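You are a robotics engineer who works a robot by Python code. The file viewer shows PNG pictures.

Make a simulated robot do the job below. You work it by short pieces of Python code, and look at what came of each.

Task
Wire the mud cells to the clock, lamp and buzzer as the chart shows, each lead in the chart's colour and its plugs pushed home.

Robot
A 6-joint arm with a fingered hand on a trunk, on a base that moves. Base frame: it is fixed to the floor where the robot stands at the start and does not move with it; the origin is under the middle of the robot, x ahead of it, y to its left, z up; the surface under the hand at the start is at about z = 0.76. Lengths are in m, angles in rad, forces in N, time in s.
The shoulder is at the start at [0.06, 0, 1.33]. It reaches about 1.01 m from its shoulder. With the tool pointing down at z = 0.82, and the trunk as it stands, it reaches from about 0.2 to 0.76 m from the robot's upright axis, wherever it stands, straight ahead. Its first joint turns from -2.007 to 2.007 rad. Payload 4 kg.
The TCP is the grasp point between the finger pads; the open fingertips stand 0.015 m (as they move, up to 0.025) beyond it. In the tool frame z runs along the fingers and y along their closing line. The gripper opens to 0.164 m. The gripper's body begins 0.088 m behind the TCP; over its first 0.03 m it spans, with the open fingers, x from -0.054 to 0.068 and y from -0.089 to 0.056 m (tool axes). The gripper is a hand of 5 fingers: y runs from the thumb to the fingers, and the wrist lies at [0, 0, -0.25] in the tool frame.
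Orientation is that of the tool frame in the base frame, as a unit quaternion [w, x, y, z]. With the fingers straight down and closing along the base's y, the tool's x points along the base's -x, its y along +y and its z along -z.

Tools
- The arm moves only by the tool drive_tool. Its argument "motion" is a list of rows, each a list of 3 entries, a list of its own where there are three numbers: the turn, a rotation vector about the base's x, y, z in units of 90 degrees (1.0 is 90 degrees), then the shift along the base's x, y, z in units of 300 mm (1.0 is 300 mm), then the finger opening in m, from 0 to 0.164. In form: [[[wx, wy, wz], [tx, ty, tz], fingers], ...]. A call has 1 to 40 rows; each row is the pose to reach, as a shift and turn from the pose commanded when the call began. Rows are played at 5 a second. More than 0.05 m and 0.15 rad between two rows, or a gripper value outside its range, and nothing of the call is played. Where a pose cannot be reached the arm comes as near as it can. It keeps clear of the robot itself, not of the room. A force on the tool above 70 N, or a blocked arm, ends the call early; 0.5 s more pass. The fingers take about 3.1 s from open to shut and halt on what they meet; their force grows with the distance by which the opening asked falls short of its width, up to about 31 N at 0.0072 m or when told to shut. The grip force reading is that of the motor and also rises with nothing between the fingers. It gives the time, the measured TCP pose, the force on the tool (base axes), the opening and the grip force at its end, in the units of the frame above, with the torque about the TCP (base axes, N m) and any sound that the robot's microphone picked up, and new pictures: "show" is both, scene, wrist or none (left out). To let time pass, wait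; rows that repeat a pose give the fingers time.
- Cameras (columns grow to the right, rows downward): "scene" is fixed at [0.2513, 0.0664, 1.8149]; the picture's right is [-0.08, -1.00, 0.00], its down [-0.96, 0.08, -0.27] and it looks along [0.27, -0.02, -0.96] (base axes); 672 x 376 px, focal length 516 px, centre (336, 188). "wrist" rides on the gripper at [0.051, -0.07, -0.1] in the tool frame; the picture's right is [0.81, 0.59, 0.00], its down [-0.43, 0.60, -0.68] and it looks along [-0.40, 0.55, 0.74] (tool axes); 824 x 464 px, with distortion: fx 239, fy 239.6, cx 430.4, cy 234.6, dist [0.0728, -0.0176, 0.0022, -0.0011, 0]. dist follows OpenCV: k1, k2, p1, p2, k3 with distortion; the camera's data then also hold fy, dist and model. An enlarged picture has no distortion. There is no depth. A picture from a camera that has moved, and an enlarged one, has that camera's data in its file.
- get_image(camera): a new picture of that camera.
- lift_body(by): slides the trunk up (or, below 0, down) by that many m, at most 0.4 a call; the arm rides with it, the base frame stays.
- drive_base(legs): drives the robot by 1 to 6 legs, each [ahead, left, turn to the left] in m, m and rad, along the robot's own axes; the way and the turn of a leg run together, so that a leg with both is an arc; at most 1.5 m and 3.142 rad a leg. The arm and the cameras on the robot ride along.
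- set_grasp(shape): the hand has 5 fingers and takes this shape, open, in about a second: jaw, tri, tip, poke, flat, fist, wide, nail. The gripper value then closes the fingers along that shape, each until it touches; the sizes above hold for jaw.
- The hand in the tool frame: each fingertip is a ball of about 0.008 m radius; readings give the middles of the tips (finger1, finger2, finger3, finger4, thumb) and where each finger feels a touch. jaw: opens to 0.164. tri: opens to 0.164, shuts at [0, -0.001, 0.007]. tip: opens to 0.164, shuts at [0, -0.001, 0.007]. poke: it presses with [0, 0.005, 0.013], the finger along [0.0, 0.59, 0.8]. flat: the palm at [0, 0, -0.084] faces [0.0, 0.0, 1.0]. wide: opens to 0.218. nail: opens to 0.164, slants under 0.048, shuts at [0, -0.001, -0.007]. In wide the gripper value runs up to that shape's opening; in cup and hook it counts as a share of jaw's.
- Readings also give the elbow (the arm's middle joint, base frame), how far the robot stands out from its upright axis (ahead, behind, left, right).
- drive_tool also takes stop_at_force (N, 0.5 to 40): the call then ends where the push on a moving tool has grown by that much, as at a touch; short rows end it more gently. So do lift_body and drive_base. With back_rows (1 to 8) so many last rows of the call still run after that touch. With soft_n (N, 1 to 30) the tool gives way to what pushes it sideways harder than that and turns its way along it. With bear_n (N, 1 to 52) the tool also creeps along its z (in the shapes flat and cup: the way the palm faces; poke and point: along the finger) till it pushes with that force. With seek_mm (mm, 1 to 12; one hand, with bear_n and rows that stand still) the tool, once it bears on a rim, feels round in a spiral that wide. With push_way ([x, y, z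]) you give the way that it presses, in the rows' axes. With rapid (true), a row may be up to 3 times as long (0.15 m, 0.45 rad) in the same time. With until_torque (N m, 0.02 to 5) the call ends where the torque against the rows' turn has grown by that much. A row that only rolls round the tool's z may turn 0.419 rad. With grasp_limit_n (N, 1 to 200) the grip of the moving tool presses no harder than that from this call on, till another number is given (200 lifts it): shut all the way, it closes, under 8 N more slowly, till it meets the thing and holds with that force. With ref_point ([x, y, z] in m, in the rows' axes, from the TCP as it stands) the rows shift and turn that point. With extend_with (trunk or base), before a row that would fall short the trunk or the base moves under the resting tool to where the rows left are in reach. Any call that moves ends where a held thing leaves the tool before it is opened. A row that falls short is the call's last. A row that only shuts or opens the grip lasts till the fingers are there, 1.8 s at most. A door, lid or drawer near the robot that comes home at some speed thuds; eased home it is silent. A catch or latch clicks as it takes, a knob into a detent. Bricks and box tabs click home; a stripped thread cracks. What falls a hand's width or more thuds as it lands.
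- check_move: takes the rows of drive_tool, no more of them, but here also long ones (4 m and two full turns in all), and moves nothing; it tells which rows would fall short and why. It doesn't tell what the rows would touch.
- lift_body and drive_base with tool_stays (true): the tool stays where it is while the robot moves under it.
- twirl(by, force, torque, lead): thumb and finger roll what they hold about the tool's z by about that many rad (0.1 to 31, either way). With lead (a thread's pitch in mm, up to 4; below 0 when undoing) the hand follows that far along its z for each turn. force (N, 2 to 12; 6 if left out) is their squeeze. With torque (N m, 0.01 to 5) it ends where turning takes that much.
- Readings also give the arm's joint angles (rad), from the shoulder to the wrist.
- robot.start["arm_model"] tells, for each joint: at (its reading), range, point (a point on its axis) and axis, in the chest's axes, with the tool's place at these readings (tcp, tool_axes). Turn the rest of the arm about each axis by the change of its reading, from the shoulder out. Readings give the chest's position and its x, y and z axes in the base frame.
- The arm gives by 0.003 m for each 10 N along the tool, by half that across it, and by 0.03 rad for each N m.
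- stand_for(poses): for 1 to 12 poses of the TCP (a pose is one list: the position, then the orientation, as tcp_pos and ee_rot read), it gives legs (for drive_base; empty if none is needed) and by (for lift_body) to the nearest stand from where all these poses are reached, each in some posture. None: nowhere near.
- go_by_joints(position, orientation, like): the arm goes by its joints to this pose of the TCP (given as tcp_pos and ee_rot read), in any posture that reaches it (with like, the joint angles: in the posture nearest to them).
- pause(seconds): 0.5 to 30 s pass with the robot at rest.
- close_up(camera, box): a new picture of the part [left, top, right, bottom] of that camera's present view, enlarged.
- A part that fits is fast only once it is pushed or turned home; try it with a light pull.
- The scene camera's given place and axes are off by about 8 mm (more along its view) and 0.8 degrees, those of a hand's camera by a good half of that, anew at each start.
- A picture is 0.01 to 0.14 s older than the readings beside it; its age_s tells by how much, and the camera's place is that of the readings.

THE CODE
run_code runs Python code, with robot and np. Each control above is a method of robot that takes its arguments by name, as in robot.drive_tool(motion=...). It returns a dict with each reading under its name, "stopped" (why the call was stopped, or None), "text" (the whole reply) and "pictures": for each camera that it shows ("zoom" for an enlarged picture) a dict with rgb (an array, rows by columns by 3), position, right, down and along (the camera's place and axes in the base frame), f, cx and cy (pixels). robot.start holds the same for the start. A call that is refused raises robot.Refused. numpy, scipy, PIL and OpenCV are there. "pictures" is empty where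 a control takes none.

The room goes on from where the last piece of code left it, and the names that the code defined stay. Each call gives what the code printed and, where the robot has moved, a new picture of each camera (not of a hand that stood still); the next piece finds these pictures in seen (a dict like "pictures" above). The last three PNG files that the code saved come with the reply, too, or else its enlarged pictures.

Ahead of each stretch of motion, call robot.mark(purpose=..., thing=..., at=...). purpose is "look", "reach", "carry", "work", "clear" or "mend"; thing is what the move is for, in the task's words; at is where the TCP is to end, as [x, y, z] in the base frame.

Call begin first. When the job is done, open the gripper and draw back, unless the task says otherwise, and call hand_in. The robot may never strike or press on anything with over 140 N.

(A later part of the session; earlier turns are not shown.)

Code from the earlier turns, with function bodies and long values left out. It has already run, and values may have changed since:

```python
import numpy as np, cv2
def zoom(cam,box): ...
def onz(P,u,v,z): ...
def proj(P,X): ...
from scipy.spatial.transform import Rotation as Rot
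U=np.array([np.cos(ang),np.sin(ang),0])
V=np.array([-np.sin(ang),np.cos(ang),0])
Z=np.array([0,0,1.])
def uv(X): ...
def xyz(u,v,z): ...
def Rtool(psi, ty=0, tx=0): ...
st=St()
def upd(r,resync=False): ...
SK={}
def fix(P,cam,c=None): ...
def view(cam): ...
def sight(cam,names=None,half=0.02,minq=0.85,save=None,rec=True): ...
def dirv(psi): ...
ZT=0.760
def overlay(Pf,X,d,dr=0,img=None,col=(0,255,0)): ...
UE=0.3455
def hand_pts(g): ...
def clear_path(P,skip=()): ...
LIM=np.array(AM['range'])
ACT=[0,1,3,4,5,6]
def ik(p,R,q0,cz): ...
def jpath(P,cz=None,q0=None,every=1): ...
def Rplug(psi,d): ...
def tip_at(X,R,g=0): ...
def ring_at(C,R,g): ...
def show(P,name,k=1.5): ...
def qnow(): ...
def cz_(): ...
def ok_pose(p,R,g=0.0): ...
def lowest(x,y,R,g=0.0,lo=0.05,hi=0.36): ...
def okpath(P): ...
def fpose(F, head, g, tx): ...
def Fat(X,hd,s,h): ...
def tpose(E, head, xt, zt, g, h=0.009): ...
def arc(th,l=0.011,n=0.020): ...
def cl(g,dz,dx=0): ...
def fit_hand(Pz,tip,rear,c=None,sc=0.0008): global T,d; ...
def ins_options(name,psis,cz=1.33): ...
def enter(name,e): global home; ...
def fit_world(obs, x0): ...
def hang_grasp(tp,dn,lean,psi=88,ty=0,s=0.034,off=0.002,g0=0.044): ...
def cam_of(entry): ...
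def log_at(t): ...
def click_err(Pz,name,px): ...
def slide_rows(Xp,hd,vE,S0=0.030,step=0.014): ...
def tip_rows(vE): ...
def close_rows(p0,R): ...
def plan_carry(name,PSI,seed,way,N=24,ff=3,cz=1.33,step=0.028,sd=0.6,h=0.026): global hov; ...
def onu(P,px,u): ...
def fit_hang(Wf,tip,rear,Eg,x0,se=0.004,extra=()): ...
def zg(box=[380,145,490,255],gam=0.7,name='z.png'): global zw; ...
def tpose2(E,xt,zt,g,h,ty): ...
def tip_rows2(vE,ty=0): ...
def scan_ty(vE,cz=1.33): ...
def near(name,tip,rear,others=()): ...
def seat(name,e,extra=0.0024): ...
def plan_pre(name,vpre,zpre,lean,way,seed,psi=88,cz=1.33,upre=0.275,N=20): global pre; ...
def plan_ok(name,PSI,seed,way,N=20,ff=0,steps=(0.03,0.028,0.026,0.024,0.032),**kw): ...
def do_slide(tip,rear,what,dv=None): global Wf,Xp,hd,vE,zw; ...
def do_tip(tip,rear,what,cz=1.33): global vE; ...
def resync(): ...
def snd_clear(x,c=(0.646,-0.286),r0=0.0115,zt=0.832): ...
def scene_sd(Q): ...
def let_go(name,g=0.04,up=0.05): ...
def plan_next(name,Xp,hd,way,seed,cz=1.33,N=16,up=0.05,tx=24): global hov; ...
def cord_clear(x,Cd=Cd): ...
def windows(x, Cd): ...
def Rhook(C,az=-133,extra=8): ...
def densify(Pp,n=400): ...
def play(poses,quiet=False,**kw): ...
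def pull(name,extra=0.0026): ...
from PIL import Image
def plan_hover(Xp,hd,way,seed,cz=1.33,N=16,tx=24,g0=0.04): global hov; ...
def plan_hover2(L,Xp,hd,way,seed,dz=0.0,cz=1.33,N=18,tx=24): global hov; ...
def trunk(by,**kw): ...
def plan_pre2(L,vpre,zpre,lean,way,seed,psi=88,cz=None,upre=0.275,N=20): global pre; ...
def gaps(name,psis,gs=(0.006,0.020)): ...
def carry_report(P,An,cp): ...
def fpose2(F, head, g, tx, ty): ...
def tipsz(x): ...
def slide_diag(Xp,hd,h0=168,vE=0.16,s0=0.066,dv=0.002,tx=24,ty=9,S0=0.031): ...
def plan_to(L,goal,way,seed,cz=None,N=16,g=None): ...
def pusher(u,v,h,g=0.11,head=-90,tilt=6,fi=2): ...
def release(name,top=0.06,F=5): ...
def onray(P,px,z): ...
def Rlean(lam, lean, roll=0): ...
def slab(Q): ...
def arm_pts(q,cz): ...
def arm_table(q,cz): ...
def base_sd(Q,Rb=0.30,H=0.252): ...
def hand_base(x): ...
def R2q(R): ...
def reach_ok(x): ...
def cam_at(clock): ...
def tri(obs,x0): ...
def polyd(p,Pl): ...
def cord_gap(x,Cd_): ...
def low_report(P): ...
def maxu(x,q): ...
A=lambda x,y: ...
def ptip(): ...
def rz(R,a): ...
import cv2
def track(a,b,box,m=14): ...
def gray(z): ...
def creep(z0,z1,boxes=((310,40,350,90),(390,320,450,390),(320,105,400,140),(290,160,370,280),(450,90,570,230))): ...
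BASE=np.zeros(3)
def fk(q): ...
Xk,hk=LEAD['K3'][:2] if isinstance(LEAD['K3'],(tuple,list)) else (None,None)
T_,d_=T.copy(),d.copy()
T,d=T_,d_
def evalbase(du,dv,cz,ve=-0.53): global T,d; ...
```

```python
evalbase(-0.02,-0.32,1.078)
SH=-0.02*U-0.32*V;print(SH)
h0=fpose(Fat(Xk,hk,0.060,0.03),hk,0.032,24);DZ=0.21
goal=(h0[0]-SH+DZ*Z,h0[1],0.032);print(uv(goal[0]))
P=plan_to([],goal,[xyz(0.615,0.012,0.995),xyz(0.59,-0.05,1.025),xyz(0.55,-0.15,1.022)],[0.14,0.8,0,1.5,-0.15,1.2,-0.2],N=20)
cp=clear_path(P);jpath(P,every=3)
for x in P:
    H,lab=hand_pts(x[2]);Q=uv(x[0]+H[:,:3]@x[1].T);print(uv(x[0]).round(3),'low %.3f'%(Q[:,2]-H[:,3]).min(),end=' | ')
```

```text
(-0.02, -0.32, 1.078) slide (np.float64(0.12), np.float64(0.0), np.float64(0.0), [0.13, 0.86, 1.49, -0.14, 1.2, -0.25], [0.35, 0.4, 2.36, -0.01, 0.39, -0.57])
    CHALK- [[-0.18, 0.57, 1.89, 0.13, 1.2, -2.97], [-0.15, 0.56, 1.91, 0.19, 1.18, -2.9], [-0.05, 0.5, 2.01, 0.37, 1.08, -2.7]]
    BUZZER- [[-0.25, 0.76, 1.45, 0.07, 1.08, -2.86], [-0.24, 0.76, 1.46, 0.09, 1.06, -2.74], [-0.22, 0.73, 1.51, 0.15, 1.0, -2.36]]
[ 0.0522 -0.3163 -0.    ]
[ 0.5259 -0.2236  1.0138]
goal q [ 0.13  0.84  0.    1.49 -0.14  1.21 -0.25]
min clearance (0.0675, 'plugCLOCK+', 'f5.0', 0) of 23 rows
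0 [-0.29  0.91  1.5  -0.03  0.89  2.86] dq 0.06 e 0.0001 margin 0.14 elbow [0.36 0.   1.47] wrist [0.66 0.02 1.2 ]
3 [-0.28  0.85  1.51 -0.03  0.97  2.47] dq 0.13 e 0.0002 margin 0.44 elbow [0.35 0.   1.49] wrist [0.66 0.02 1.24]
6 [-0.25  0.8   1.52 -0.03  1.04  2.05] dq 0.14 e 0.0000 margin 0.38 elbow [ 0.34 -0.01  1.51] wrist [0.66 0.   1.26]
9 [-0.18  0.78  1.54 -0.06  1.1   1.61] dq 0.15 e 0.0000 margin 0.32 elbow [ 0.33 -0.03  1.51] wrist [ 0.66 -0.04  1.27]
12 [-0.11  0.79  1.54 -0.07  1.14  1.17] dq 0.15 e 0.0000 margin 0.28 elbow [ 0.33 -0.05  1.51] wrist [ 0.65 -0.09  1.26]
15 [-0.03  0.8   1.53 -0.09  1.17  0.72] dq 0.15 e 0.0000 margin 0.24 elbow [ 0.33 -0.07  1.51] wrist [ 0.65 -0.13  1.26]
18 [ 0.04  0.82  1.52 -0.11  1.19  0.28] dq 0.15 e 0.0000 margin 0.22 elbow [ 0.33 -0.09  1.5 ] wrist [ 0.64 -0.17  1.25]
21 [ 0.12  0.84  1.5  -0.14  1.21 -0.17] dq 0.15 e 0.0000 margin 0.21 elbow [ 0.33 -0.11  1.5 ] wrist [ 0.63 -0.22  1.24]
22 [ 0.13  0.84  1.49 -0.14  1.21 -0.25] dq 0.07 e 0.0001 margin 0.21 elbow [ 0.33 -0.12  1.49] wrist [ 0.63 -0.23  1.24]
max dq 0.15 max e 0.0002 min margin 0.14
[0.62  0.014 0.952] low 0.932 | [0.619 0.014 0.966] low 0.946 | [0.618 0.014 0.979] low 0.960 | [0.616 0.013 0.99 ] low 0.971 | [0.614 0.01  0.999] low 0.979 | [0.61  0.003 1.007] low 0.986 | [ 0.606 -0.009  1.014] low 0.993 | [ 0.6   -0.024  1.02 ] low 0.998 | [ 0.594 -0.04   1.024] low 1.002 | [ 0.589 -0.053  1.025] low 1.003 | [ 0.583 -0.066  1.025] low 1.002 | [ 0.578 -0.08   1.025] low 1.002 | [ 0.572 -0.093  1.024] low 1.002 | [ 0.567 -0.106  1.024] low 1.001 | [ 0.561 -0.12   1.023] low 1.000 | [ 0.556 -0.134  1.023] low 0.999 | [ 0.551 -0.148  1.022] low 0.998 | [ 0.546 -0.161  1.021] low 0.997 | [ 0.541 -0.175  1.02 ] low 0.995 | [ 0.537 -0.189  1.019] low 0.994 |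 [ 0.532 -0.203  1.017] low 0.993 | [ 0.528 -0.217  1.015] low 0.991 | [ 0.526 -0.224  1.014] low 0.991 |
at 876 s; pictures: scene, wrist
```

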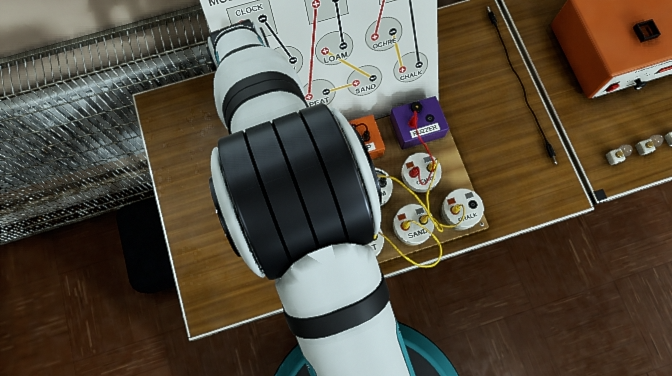

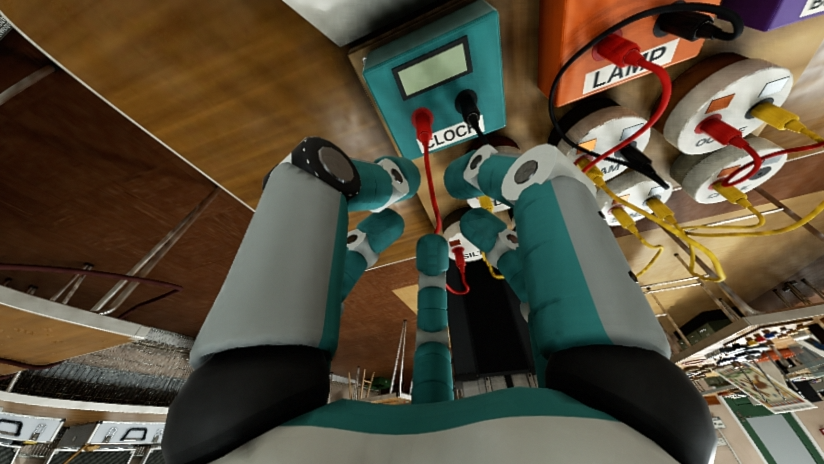

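```python
robot.mark(purpose='reach',thing='black lead for BUZZER - to CHALK -',at=[float(a) for a in h0[0]])
r=play(P)
w=view('wrist');show(w,'w.png',1.5);zs=zoom('scene',[250,90,500,300]);show(zs,'s.png',1.5)
```

```text
t 881.5 uvz [ 0.5242 -0.2237  1.0133] err mm [-1.7 -0.4 -0.5] deg [-0.04 -0.06 -0.28] F [-0.2, -0.1, -0.3] T [0.0, 0.0, 0.03] gap 0.0331 grip 0.1 stopped None
  q [0.136, 0.836, 0.0, 1.504, -0.138, 1.201, -0.248] chest [0.0032, 0.0002, 1.2889]
   fingertips: [[0.0235, -0.0068, 0.0069], [0.0147, 0.0194, 0.0071], [-0.0138, 0.0189, 0.0073], [-0.0223, -0.008, 0.0068], [0.0001, -0.0243, 0.0064]]
   joints allow a turn about the tool's z of: [3.142, -2.618]
at 881 s; pictures: scene, wrist, w.png, s.png
```

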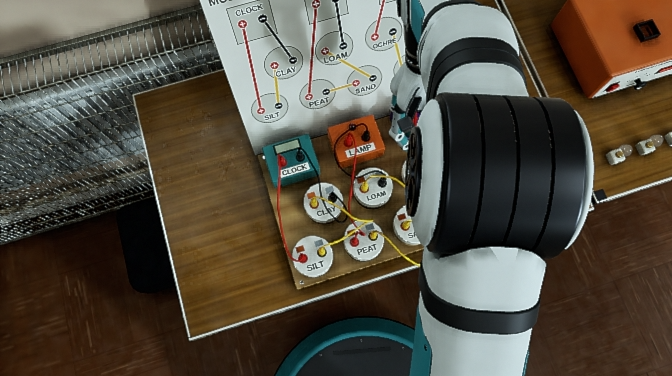

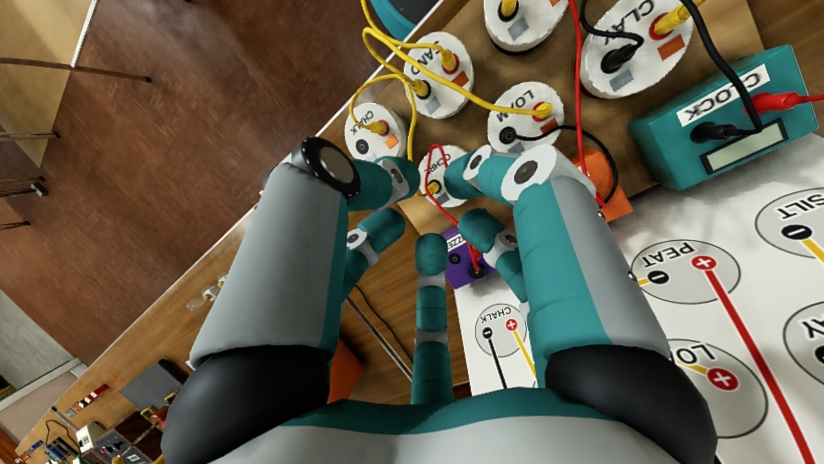

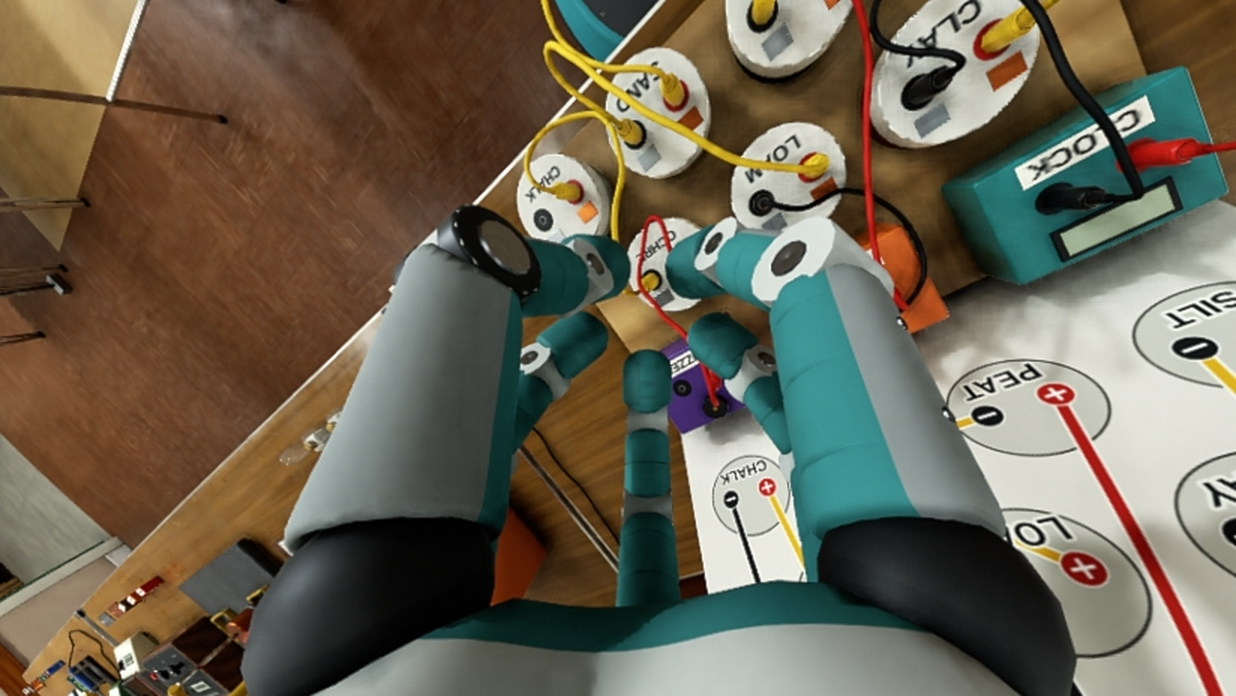

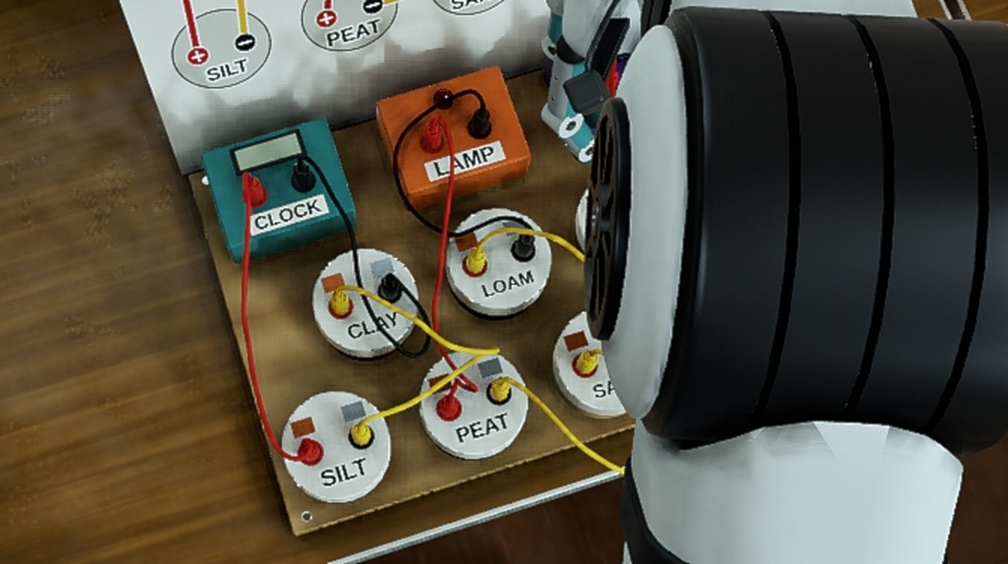

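```python
Sref=fix(zs,'scene');b0=np.array(st.last['robot x, y, heading']);p_before=st.p.copy();mp_before=st.mp.copy();mR_before=st.mR.copy()
r=robot.drive_base(legs=[[float(SH[0]),float(SH[1]),0.0]]);upd(r);print(r['text'])
b1=np.array(r['robot x, y, heading']);print(b0,b1,st.mp-mp_before,Rot.from_matrix(st.mR@mR_before.T).as_rotvec())
```

```text
clock: 883.7
tcp_pos: [0.6149, -0.4173, 1.0147]
ee_rot: [-0.132, 0.625, 0.753, -0.159]
force: [1.1, -0.6, 0.6]
torque: [0.0, 0.05, 0.01]
finger_gap: 0.0331
finger_force: 0.2
shape: jaw
fingertips: [[0.0235, -0.0068, 0.0069], [0.0147, 0.0194, 0.0071], [-0.0138, 0.0189, 0.0073], [-0.0223, -0.008, 0.0068], [0.0001, -0.0243, 0.0064]]
joint angles: [0.134, 0.836, 0.0, 1.504, -0.138, 1.203, -0.248]
elbow: [0.3971, -0.3568, 1.4981]
trunk travel left (down, up): [-0.817, 0.173]
robot x, y, heading: [0.0506, -0.319, -0.006]
stands out: [0.715, 0.324, 0.308, 0.308]
chest position: [0.0543, -0.3148, 1.2879]
chest axes: [[1.0, -0.0031, -0.0018], [0.0031, 1.0, -0.0015], [0.0018, 0.0015, 1.0]]
[0.0017 0.0022 0.003 ] [ 0.0506 -0.319  -0.006 ] [ 0.0539 -0.3168  0.0014] [ 0.0012 -0.0016 -0.0018]
at 884 s; pictures: scene, wrist
```

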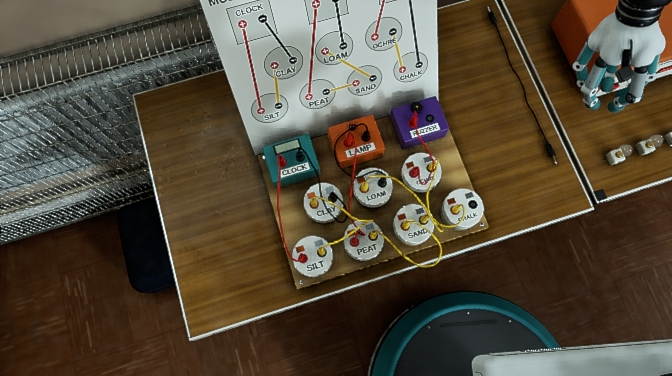

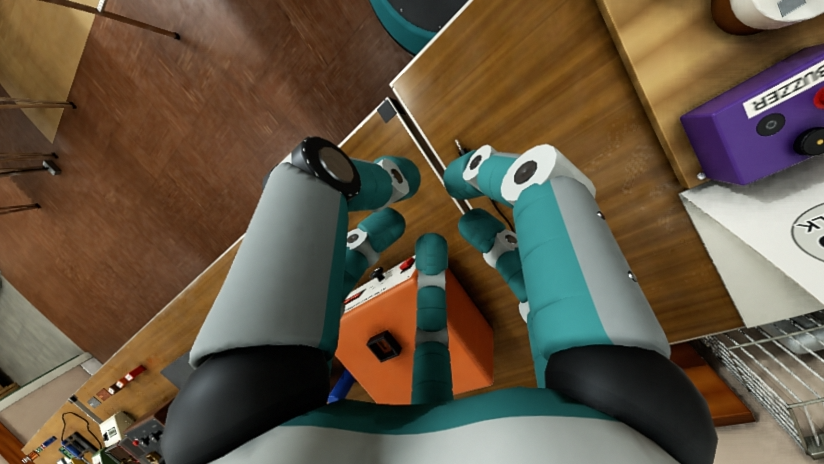

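```python
BASE[:]=[0.0533,-0.3138,0.002]
resync();print(uv(st.p).round(4),'aim',uv(h0[0]+DZ*Z).round(4))
p,R,_=fk(qnow());print('fk err',((p+np.array([0.001,-0.001,cz_()])-st.p)*1e3).round(1),Rot.from_matrix(R@st.R.T).as_rotvec().round(4))
g=sight('wrist',['BUZZER-'],half=0.014,rec=False,minq=0.5)
S_=fix(seen['scene'],'scene')
print('box foot',uv(onz(S_,587,97,ZT)).round(3),uv(onz(S_,552,28,ZT)).round(3),'bulb',uv(onz(S_,612,160,ZT)).round(3))
H,lab=hand_pts(0.032);Q=uv(h0[0]+H[:,:3]@h0[1].T);print('hand min v',(Q[:,1]-H[:,3]).min().round(3))
```

```text
[ 0.5052 -0.5443  1.0139] aim [ 0.5059 -0.5436  1.0138]
fk err [-0.4  3.8  0.8] [ 0.002  -0.0006  0.0068]
BUZZER- d(uv) mm [ 0.4 -1. ] R 9.42 q 1.0 | 
box foot [ 0.585 -0.675  0.76 ] [ 0.769 -0.673  0.76 ] bulb [ 0.433 -0.662  0.76 ]
hand min v -0.606
at 884 s; pictures: 1657_zoom.png
```

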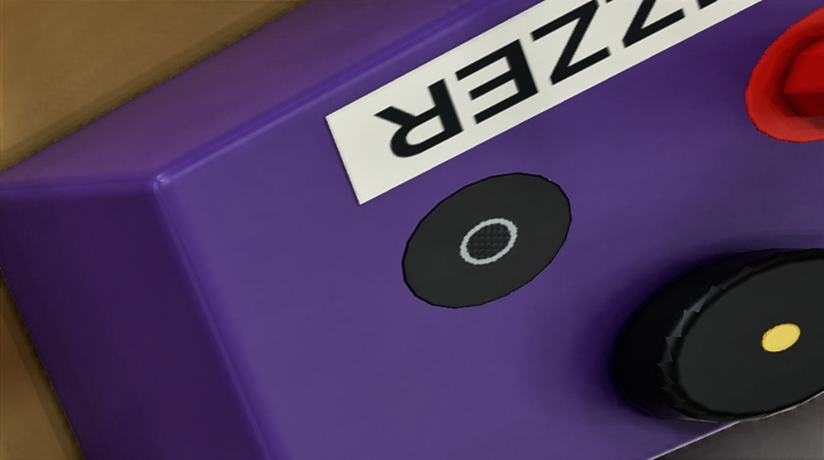

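```python
BASE[2]=-0.004
r=trunk(-0.21)
Xp,hd=Xk.copy(),hk
zw=zoom('wrist',[340,110,520,270]);Wf=fix(zw,'wrist');im=overlay(Wf,Xp,dirv(hd));show(np.clip((np.array(im)/255.)**0.75*255,0,255).astype(np.uint8),'o.png',1.5)
```

```text
trunk dz -0.2072 None
t 886.8 uvz [ 0.5044 -0.5447  0.8039] err mm [-0.7 -0.6 -0. ] deg [0.09 0.11 0.02] F [-0.2, -0.7, 0.3] T [0.01, 0.03, -0.01] gap 0.0331 grip 0.1 stopped None
  q [0.134, 0.838, 0.0, 1.504, -0.138, 1.199, -0.246] chest [0.0538, -0.3172, 1.0807]
   fingertips: [[0.0235, -0.0068, 0.0069], [0.0147, 0.0194, 0.0071], [-0.0138, 0.0189, 0.0073], [-0.0223, -0.008, 0.0068], [0.0001, -0.0243, 0.0064]]
at 887 s; pictures: scene, wrist, o.png
```

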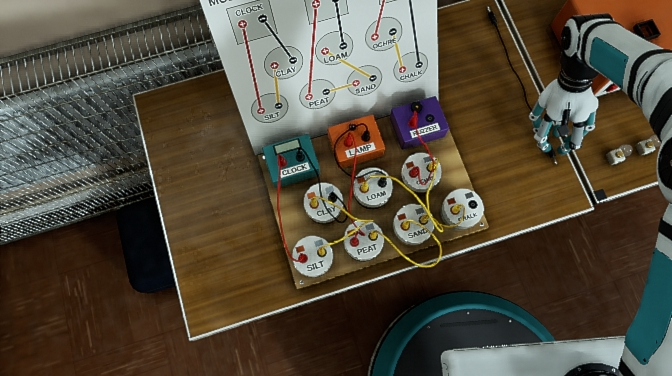

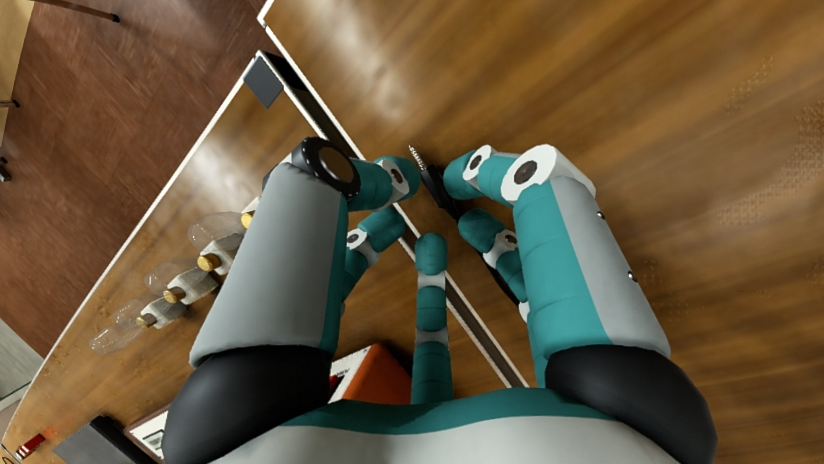

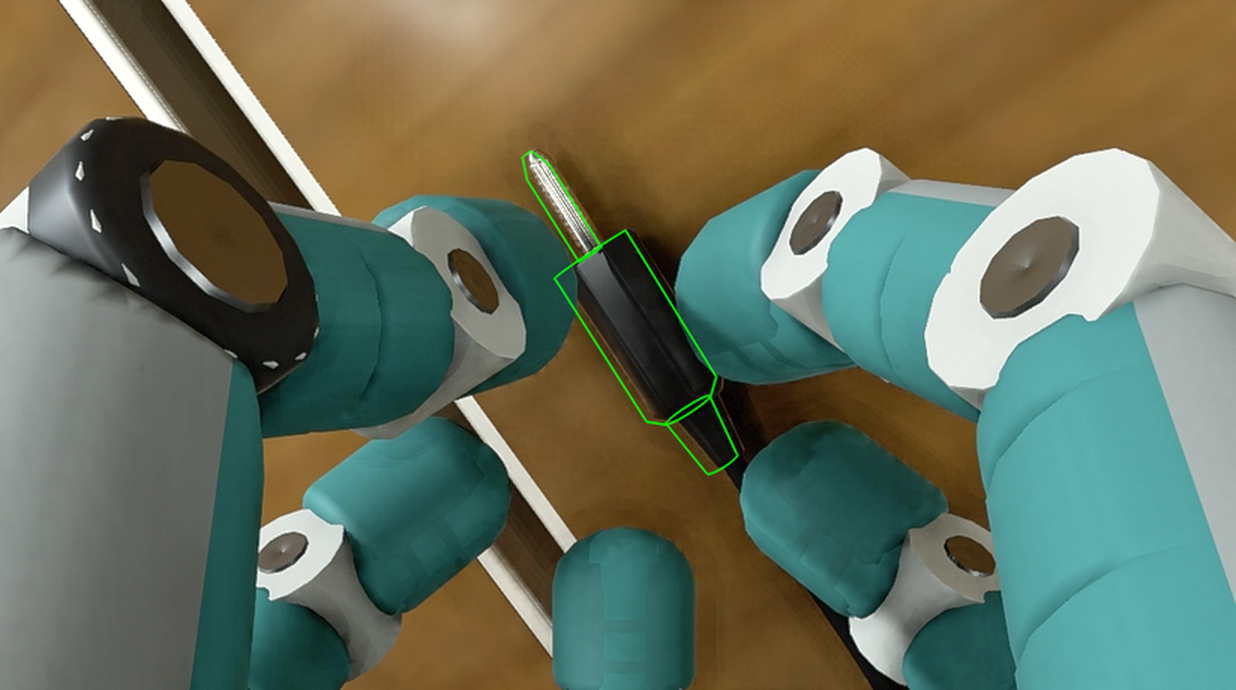

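```python
ze=zoom('wrist',[225,0,335,90]);Ef=fix(ze,'wrist');show(ze,'e.png',1.5)
zs=zoom('scene',[520,170,620,250]);Sf=fix(zs,'scene')
for F_,nm in ((Ef,'e.png'),(Sf,'s.png')):
    im=F_['rgb'].copy()
    for v_ in np.arange(-0.57,-0.40,0.01):
        x,y=proj(F_,xyz(UE,v_,ZT))
        if 0<=x<im.shape[1] and 0<=y<im.shape[0]: cv2.circle(im,(int(round(x)),int(round(y))),2,(255,0,0),-1)
    show(im,nm,1.5)
```

```text
at 887 s; pictures: e.png, s.png
```

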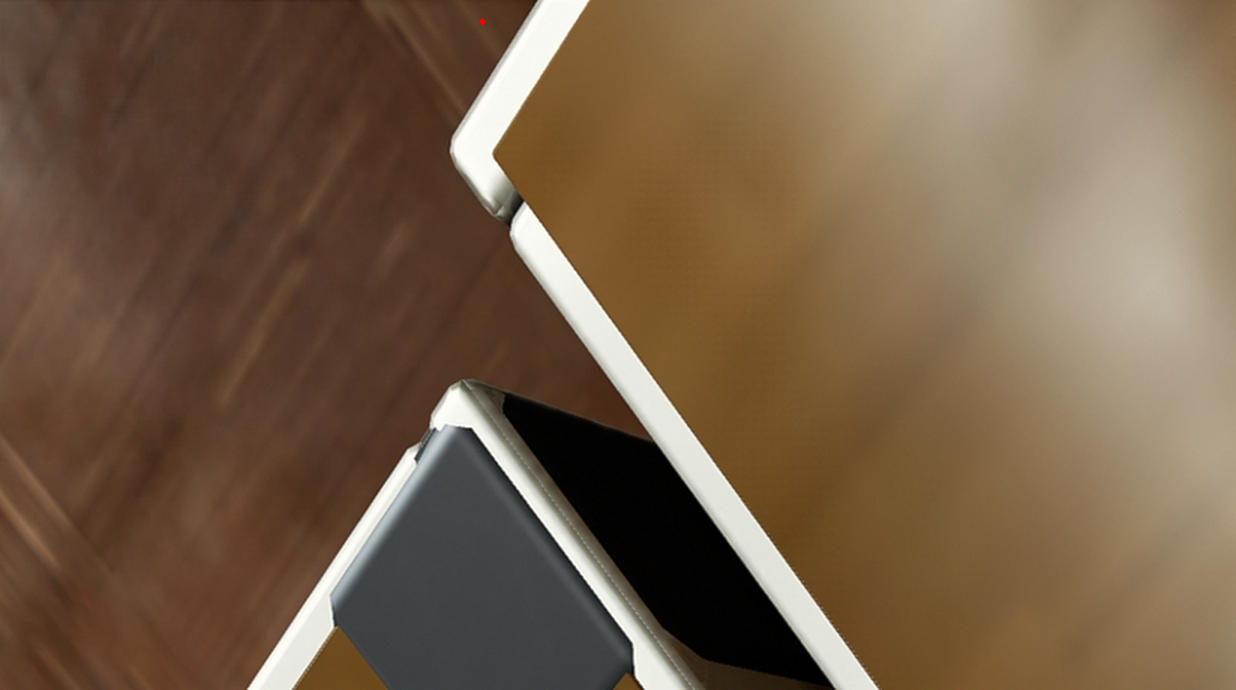

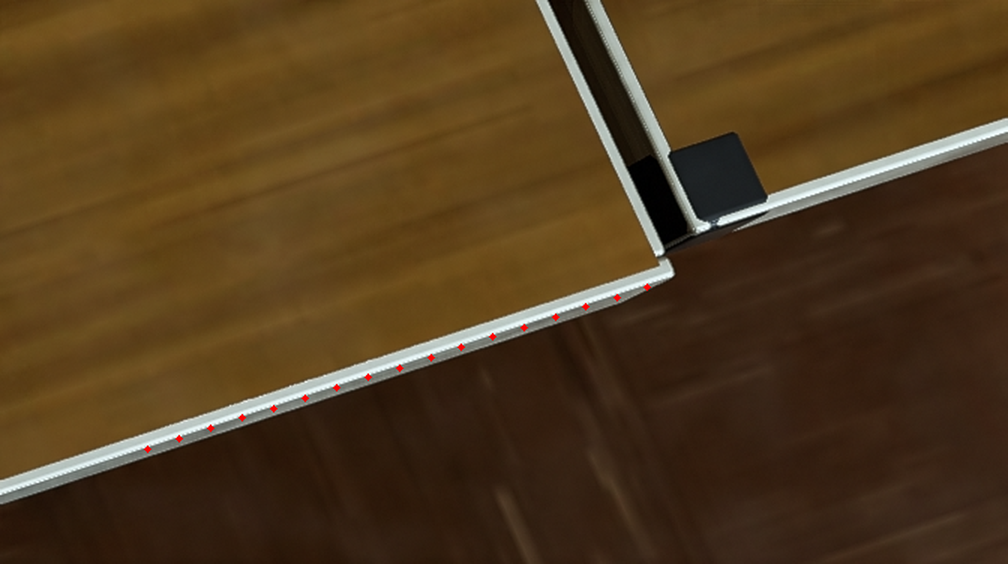

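```python
from scipy.ndimage import map_coordinates
S_=view('scene');S_f=fix(S_,'scene')
def edge_prof(F_,v_,us=np.arange(0.338,0.360,0.0001)):
    im=F_['rgb'].astype(float);o=[]
    for dv_ in np.linspace(-0.008,0.008,9):
        px=np.array([proj(F_,xyz(u_,v_+dv_,ZT)) for u_ in us]);o.append(map_coordinates(im[...,2],[px[:,1],px[:,0]],order=1))
    b=np.mean(o,0);hi=b.max();wood=b[-20:].mean();i=np.nonzero(b>(hi+wood)/2)[0];return round(us[i[-1]],4),round(us[b.argmax()],4),round(us[i[0]],4)
for v_ in (0.25,0.18,0.1,0.0,-0.1,-0.3,-0.40,-0.45,-0.5,-0.54):
    c=proj(S_f,xyz(UE,v_,ZT));z=zoom('scene',[c[0]-56,c[1]-31,c[0]+56,min(c[1]+31,376)]);print(v_,edge_prof(fix(z,'scene'),v_))
print('wrist',uv(onz(Ef,*A(540,75),ZT)).round(4),uv(onz(Ef,*A(497,72),ZT)).round(4))
Image.fromarray(np.zeros((8,8,3),np.uint8)).save('n.png')
```

```text
0.25 (np.float64(0.3485), np.float64(0.3459), np.float64(0.3423))
0.18 (np.float64(0.3487), np.float64(0.3482), np.float64(0.3449))
0.1 (np.float64(0.3488), np.float64(0.3462), np.float64(0.345))
0.0 (np.float64(0.349), np.float64(0.3486), np.float64(0.3451))
-0.1 (np.float64(0.3492), np.float64(0.3464), np.float64(0.3454))
-0.3 (np.float64(0.3496), np.float64(0.3466), np.float64(0.3434))
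-0.4 (np.float64(0.3498), np.float64(0.3468), np.float64(0.3458))
-0.45 (np.float64(0.3499), np.float64(0.3469), np.float64(0.3437))
-0.5 (np.float64(0.35), np.float64(0.347), np.float64(0.346))
-0.54 (np.float64(0.35), np.float64(0.347), np.float64(0.3461))
wrist [ 0.3511 -0.5686  0.76  ] [ 0.3484 -0.5715  0.76  ]
at 887 s; pictures: n.png
```

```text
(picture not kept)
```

```python
for i,l in enumerate(st.log):
    if l.get('finger_force',0)>8 and i>0 and st.log[i-1].get('finger_force',0)<3 and 'fingertips' in l:
        nx=st.log[min(i+1,len(st.log)-1)]
        print(i,l['clock'],uv(np.array(l['tcp_pos'])).round(3),l['finger_gap'],l['finger_force'],'next',nx['finger_gap'],nx['finger_force'],np.array(nx['fingertips'])[[1,2,4]].round(4).tolist())
```

```text
10 22.0 [ 0.515 -0.403  0.774] 0.015 26.0 next 0.0123 28.0 [[0.0062, 0.0046, 0.0029], [-0.0059, 0.0049, 0.0028], [0.0, -0.0061, 0.0019]]
25 48.7 [ 0.5   -0.395  0.779] 0.0154 20.1 next 0.0151 18.7 [[0.0068, 0.0106, -0.0088], [-0.0067, 0.0115, -0.0103], [0.0005, -0.0137, -0.0083]]
46 103.9 [ 0.318 -0.451  0.476] 0.0164 15.3 next 0.0162 15.7 [[0.0054, 0.0084, 0.0042], [-0.0077, 0.0095, 0.0036], [-0.0003, -0.012, 0.0053]]
62 156.0 [ 0.324 -0.181  0.686] 0.03 14.8 next 0.03 15.1 [[0.0108, 0.0075, 0.0024], [-0.0128, 0.0094, 0.0028], [-0.0001, -0.0145, 0.0009]]
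73 204.5 [0.424 0.121 0.783] 0.03 10.2 next 0.0237 0.0 [[0.0129, 0.0153, 0.0073], [-0.0133, 0.016, 0.0075], [0.0, -0.0201, 0.007]]
80 231.2 [0.334 0.124 0.785] 0.0306 10.0 next 0.0306 9.6 [[0.0111, 0.0101, 0.0022], [-0.0122, 0.0113, 0.0024], [0.0001, -0.0146, 0.0022]]
87 252.9 [0.342 0.136 0.78 ] 0.0223 10.9 next 0.0188 14.7 [[0.0071, 0.0078, 0.0024], [-0.0061, 0.0072, 0.0028], [-0.0009, -0.011, 0.0038]]
96 279.7 [ 0.323 -0.116  0.632] 0.0072 15.5 next 0.0061 15.4 [[0.0084, 0.0105, 0.007], [-0.0069, 0.01, 0.0059], [0.0004, -0.01, 0.0062]]
106 311.1 [ 0.342 -0.461  0.78 ] 0.0212 11.4 next 0.0177 15.9 [[0.0078, 0.0071, 0.0024], [-0.0089, 0.0073, 0.0029], [-0.0001, -0.0105, 0.0033]]
117 338.2 [ 0.292 -0.062  0.72 ] 0.0112 14.9 next 0.0106 14.8 [[0.0079, 0.009, 0.0049], [-0.0084, 0.01, 0.0052], [-0.0001, -0.0099, 0.0052]]
128 366.6 [0.341 0.261 0.78 ] 0.025 10.7 next 0.0185 14.9 [[0.007, 0.0075, 0.0029], [-0.0069, 0.0076, 0.0032], [0.0008, -0.0113, 0.0029]]
137 393.0 [ 0.323 -0.048  0.619] 0.004 15.3 next 0.0037 14.9 [[0.0096, 0.0119, 0.0045], [-0.0096, 0.0115, 0.0058], [-0.0003, -0.0052, 0.0056]]
148 425.4 [0.343 0.234 0.779] 0.0226 10.8 next 0.0175 14.8 [[0.0065, 0.008, 0.0034], [-0.0066, 0.0068, 0.0039], [0.0005, -0.0112, 0.0028]]
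158 453.6 [ 0.317 -0.246  0.681] 0.0079 14.4 next 0.0087 14.8 [[0.007, 0.0089, 0.0059], [-0.0065, 0.0092, 0.0057], [0.0003, -0.0114, 0.0065]]
180 498.0 [ 0.516 -0.231  0.844] 0.0057 23.7 next 0.005 24.1 [[0.0071, 0.0103, 0.0073], [-0.0066, 0.0094, 0.0066], [0.0006, -0.0095, 0.0076]]
193 531.2 [ 0.289 -0.241  0.72 ] 0.0085 14.7 next 0.0084 14.6 [[0.0071, 0.0084, 0.006], [-0.0071, 0.0078, 0.0056], [0.0, -0.0104, 0.0069]]
206 561.4 [ 0.34  -0.503  0.777] 0.0215 14.8 next 0.0203 15.4 [[0.0083, 0.0082, 0.0025], [-0.0081, 0.008, 0.0022], [-0.0002, -0.0109, 0.0024]]
216 585.3 [ 0.33  -0.304  0.613] 0.0076 15.0 next 0.0081 15.0 [[0.0068, 0.0088, 0.0063], [-0.0074, 0.0107, 0.0066], [-0.0001, -0.0111, 0.0055]]
230 629.9 [0.341 0.194 0.778] 0.0218 14.9 next 0.0202 14.1 [[0.007, 0.0087, 0.0026], [-0.0073, 0.0079, 0.0022], [-0.0007, -0.0121, 0.003]]
242 661.5 [ 0.33  -0.236  0.619] 0.008 15.4 next 0.0079 15.6 [[0.0084, 0.0103, 0.0059], [-0.0062, 0.0087, 0.0065], [0.0, -0.0103, 0.0052]]
260 711.1 [0.341 0.127 0.779] 0.0232 10.2 next 0.0201 15.0 [[0.0067, 0.0097, 0.003], [-0.008, 0.0093, 0.0023], [0.0001, -0.0123, 0.0024]]
273 744.1 [ 0.33  -0.21   0.619] 0.0037 15.3 next 0.0038 14.6 [[0.0085, 0.0113, 0.0071], [-0.0074, 0.0104, 0.0069], [-0.0007, -0.0076, 0.0052]]
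287 782.9 [ 0.309 -0.162  0.1  ] 0.0074 11.6 next 0.0071 8.9 [[0.0059, 0.0069, 0.0049], [-0.006, 0.0066, 0.0046], [-0.0004, -0.0096, 0.0047]]
299 825.3 [0.339 0.182 0.778] 0.0231 10.7 next 0.0188 14.8 [[0.007, 0.0081, 0.0019], [-0.0059, 0.0069, 0.0035], [-0.0003, -0.0107, 0.0034]]
313 857.5 [ 0.329 -0.01   0.636] 0.0041 14.8 next 0.004 14.5 [[0.0082, 0.01, 0.0067], [-0.0077, 0.009, 0.0082], [0.0005, -0.0096, 0.0069]]
at 887 s; pictures: none, as the robot has not moved
```

```python
UE0=UE;UE=UE0+0.0009
do_slide((532,153),(728,461),'black lead',dv=0.012)
```

```text
tip [ 0.4613 -0.5414  0.766 ] heading 178.4 len 0.0548
cmd - pic [ 0.9 -0.2  0.3]
max dq 0.06 max e 0.0001 min margin 0.21
(0.0005, 'table', 'f2.0')
t 894.4 uvz [ 0.3582 -0.5303  0.7809] err mm [ 1.4 -0.5 -0.3] deg [ 0.12  0.08 -0.01] F [0.5, 0.9, 0.5] T [0.0, -0.04, 0.01] gap 0.0204 grip 0.1 stopped None
  q [0.206, 0.627, 0.0, 2.014, -0.223, 0.915, -0.262] chest [0.0533, -0.3163, 1.079]
   fingertips: [[0.0173, -0.0061, 0.007], [0.0107, 0.014, 0.0058], [-0.0103, 0.0157, 0.0057], [-0.017, -0.0064, 0.0074], [-0.0001, -0.0176, 0.0071]]
   touch: [-, [0.0051, 0.0137, 0.012], [-0.0043, 0.0131, 0.0099], -, -]
   joints allow a turn about the tool's z of: [3.142, -2.618]
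[[ 0.3497 -0.5129  0.7772]
 [ 0.3684 -0.5195  0.7697]
 [ 0.37   -0.5405  0.7691]
 [ 0.3492 -0.5472  0.7769]
 [ 0.3392 -0.5304  0.7819]]
at 894 s; pictures: scene, wrist, o.png
```

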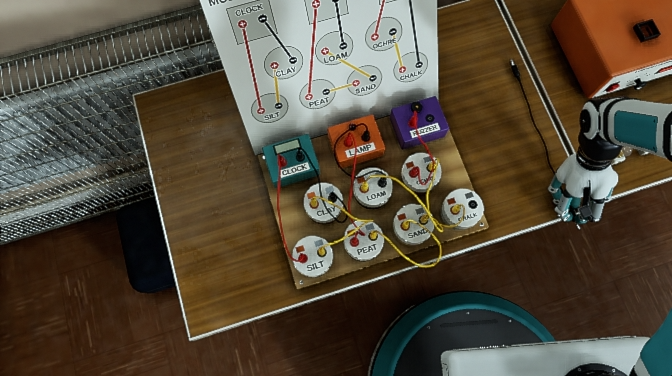

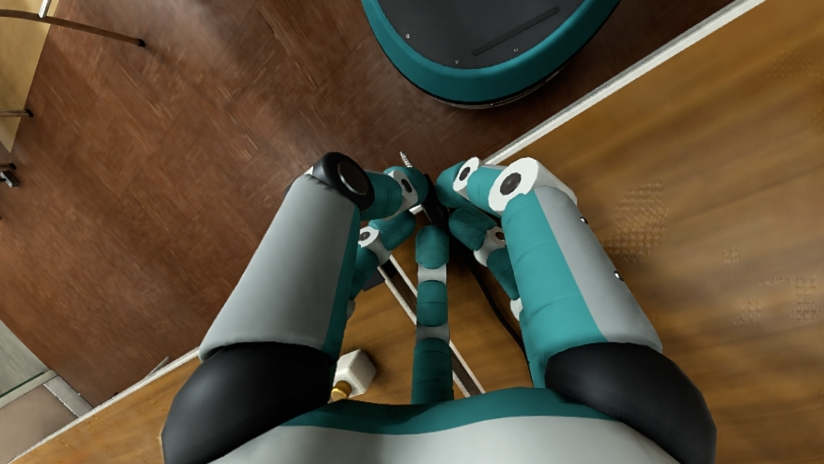

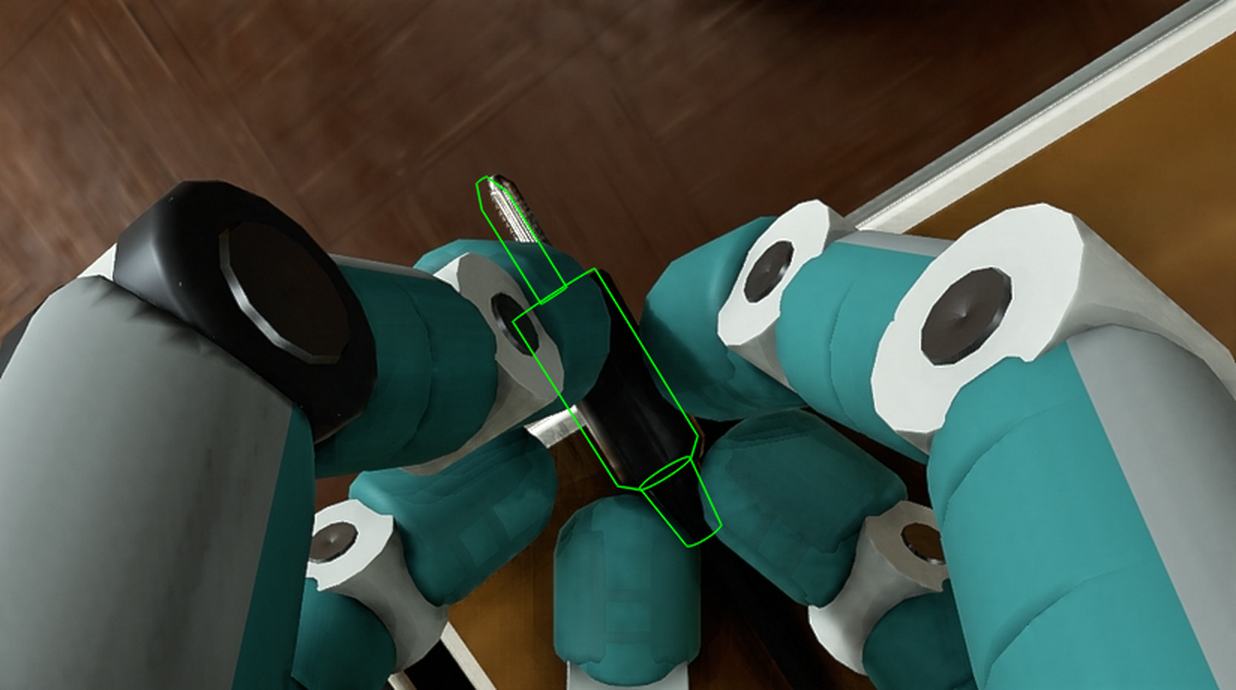

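```python
do_tip((496,176),(706,537),'black lead',cz=cz_());zg(gam=0.55)
```

```text
tip [ 0.317  -0.5275  0.766 ] heading 178.1 len 0.0549
cmd - pic [-0.4  0.2  1.3]
[(np.float64(0.15), np.float64(-0.0)), (np.float64(0.154), np.float64(-0.4)), (np.float64(0.154), np.float64(0.4)), (np.float64(0.158), np.float64(-0.8))]
ty -0.0
t 896.3 uvz [ 0.3481 -0.5291  0.775 ] err mm [ 0.2 -0.9 -0.8] deg [0.1  0.04 0.03] F [-0.4, -0.1, 1.4] T [-0.02, -0.02, 0.01] gap 0.0293 grip 0.0 stopped None
  q [0.335, 0.422, 0.0, 2.339, 0.003, 0.386, -0.569] chest [0.0529, -0.3164, 1.079]
   fingertips: [[0.0219, -0.0073, 0.0069], [0.0139, 0.0178, 0.0062], [-0.0134, 0.0183, 0.0061], [-0.0212, -0.0066, 0.0075], [0.0002, -0.0218, 0.0067]]
   touch: [-, [0.0092, 0.0193, 0.0156], [-0.0127, 0.0156, 0.0149], -, -]
   joints allow a turn about the tool's z of: [3.491, -2.443]
[[ 0.3407 -0.5072  0.7682]
 [ 0.3659 -0.5151  0.7688]
 [ 0.3664 -0.5424  0.7688]
 [ 0.3415 -0.5503  0.7675]
 [ 0.3263 -0.5289  0.7684]]
at 896 s; pictures: scene, wrist, z.png
```

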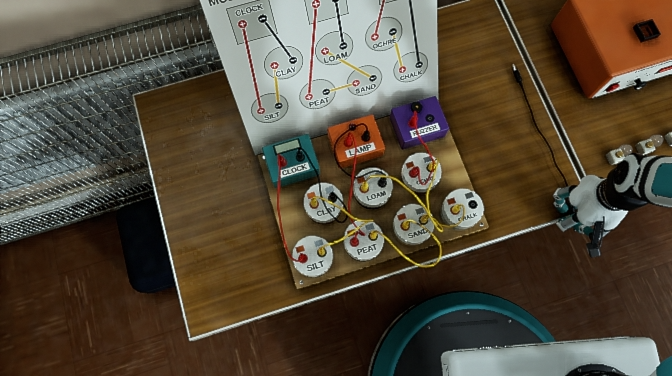

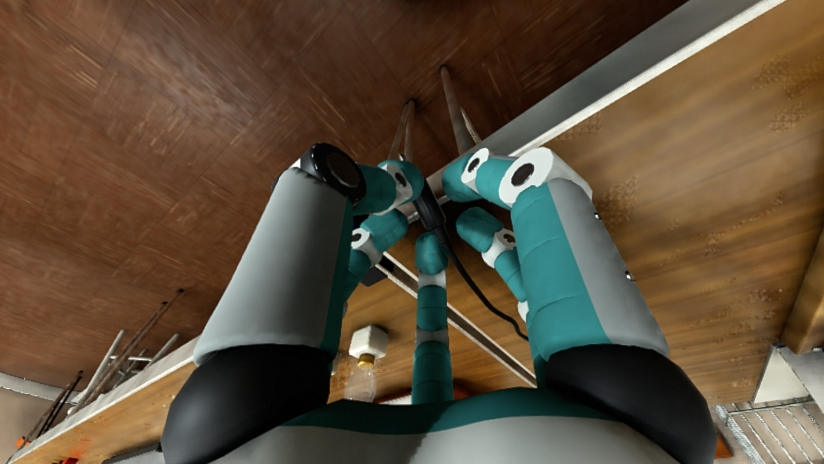

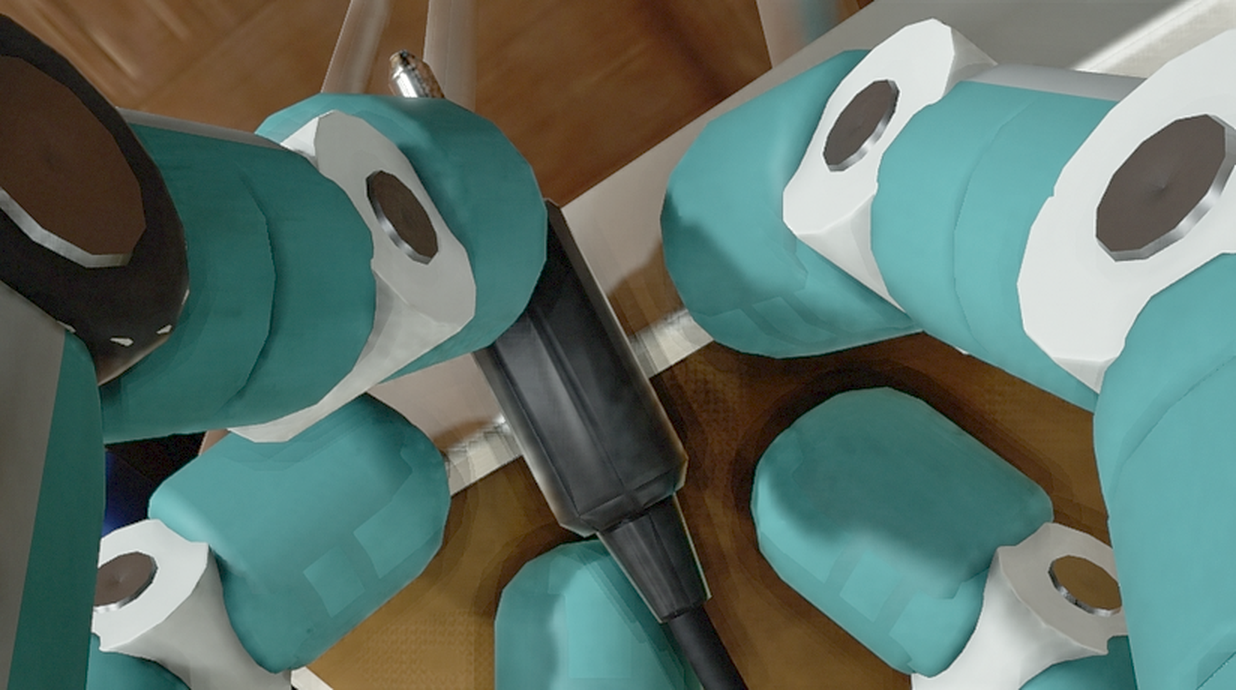

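```python
r=play(close_rows(st.p.copy(),st.R.copy()),grasp_limit_n=15);zg(gam=0.55)
```

```text
t 897.6 uvz [ 0.3412 -0.529   0.7775] err mm [-0.7 -1.1 -1.3] deg [0.1  0.04 0.03] F [0.0, -0.3, 0.0] T [0.0, 0.03, -0.05] gap 0.0226 grip 12.8 stopped None
  q [0.344, 0.408, 0.0, 2.354, 0.002, 0.386, -0.574] chest [0.053, -0.3164, 1.079]
   fingertips: [[0.0103, -0.0032, 0.0027], [0.0095, 0.0098, 0.0021], [-0.0086, 0.0088, 0.0028], [-0.0092, -0.0024, 0.0018], [-0.0003, -0.0127, 0.0031]]
   touch: [[0.0055, -0.0032, 0.0044], [0.0042, 0.0069, 0.0036], [-0.0032, 0.0068, 0.0031], [-0.0047, -0.0032, 0.0041], -]
   joints allow a turn about the tool's z of: [3.491, -2.443]
at 898 s; pictures: scene, wrist, z.png
```

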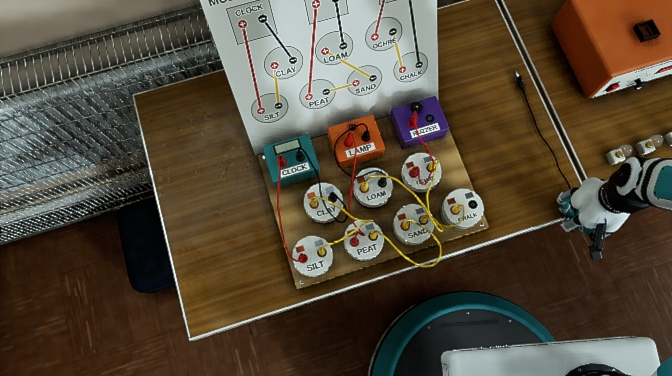

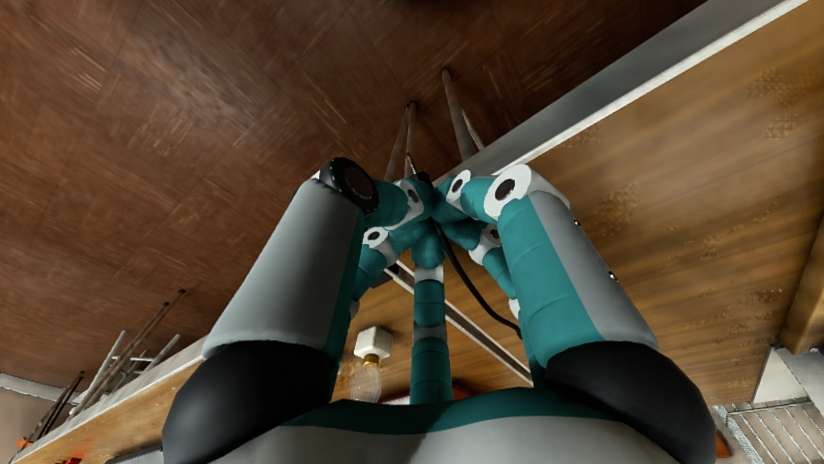

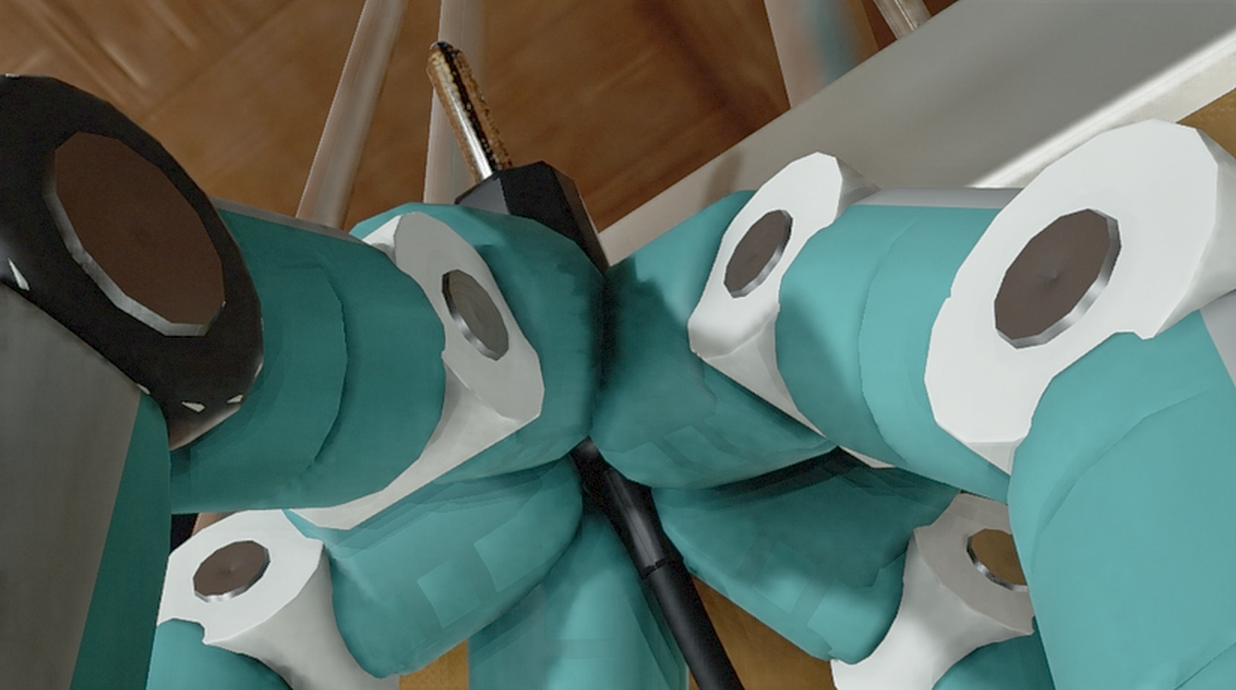

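```python
fit_hand(zw,A(440,45),A(661,563))
z0=zw;zg(gam=0.55)
```

```text
T [ 0.0008 -0.026   0.0395] d [-0.005 -0.618  0.786] tilt 38.2 sd [0.0003 0.0003 0.0006 0.0103 0.024 ] cost 0.6
 s of fingers [0.0431, 0.0516, 0.0503, 0.0442, 0.0369] world dir [-0.62 -0.   -0.78]
at 898 s; pictures: z.png
```

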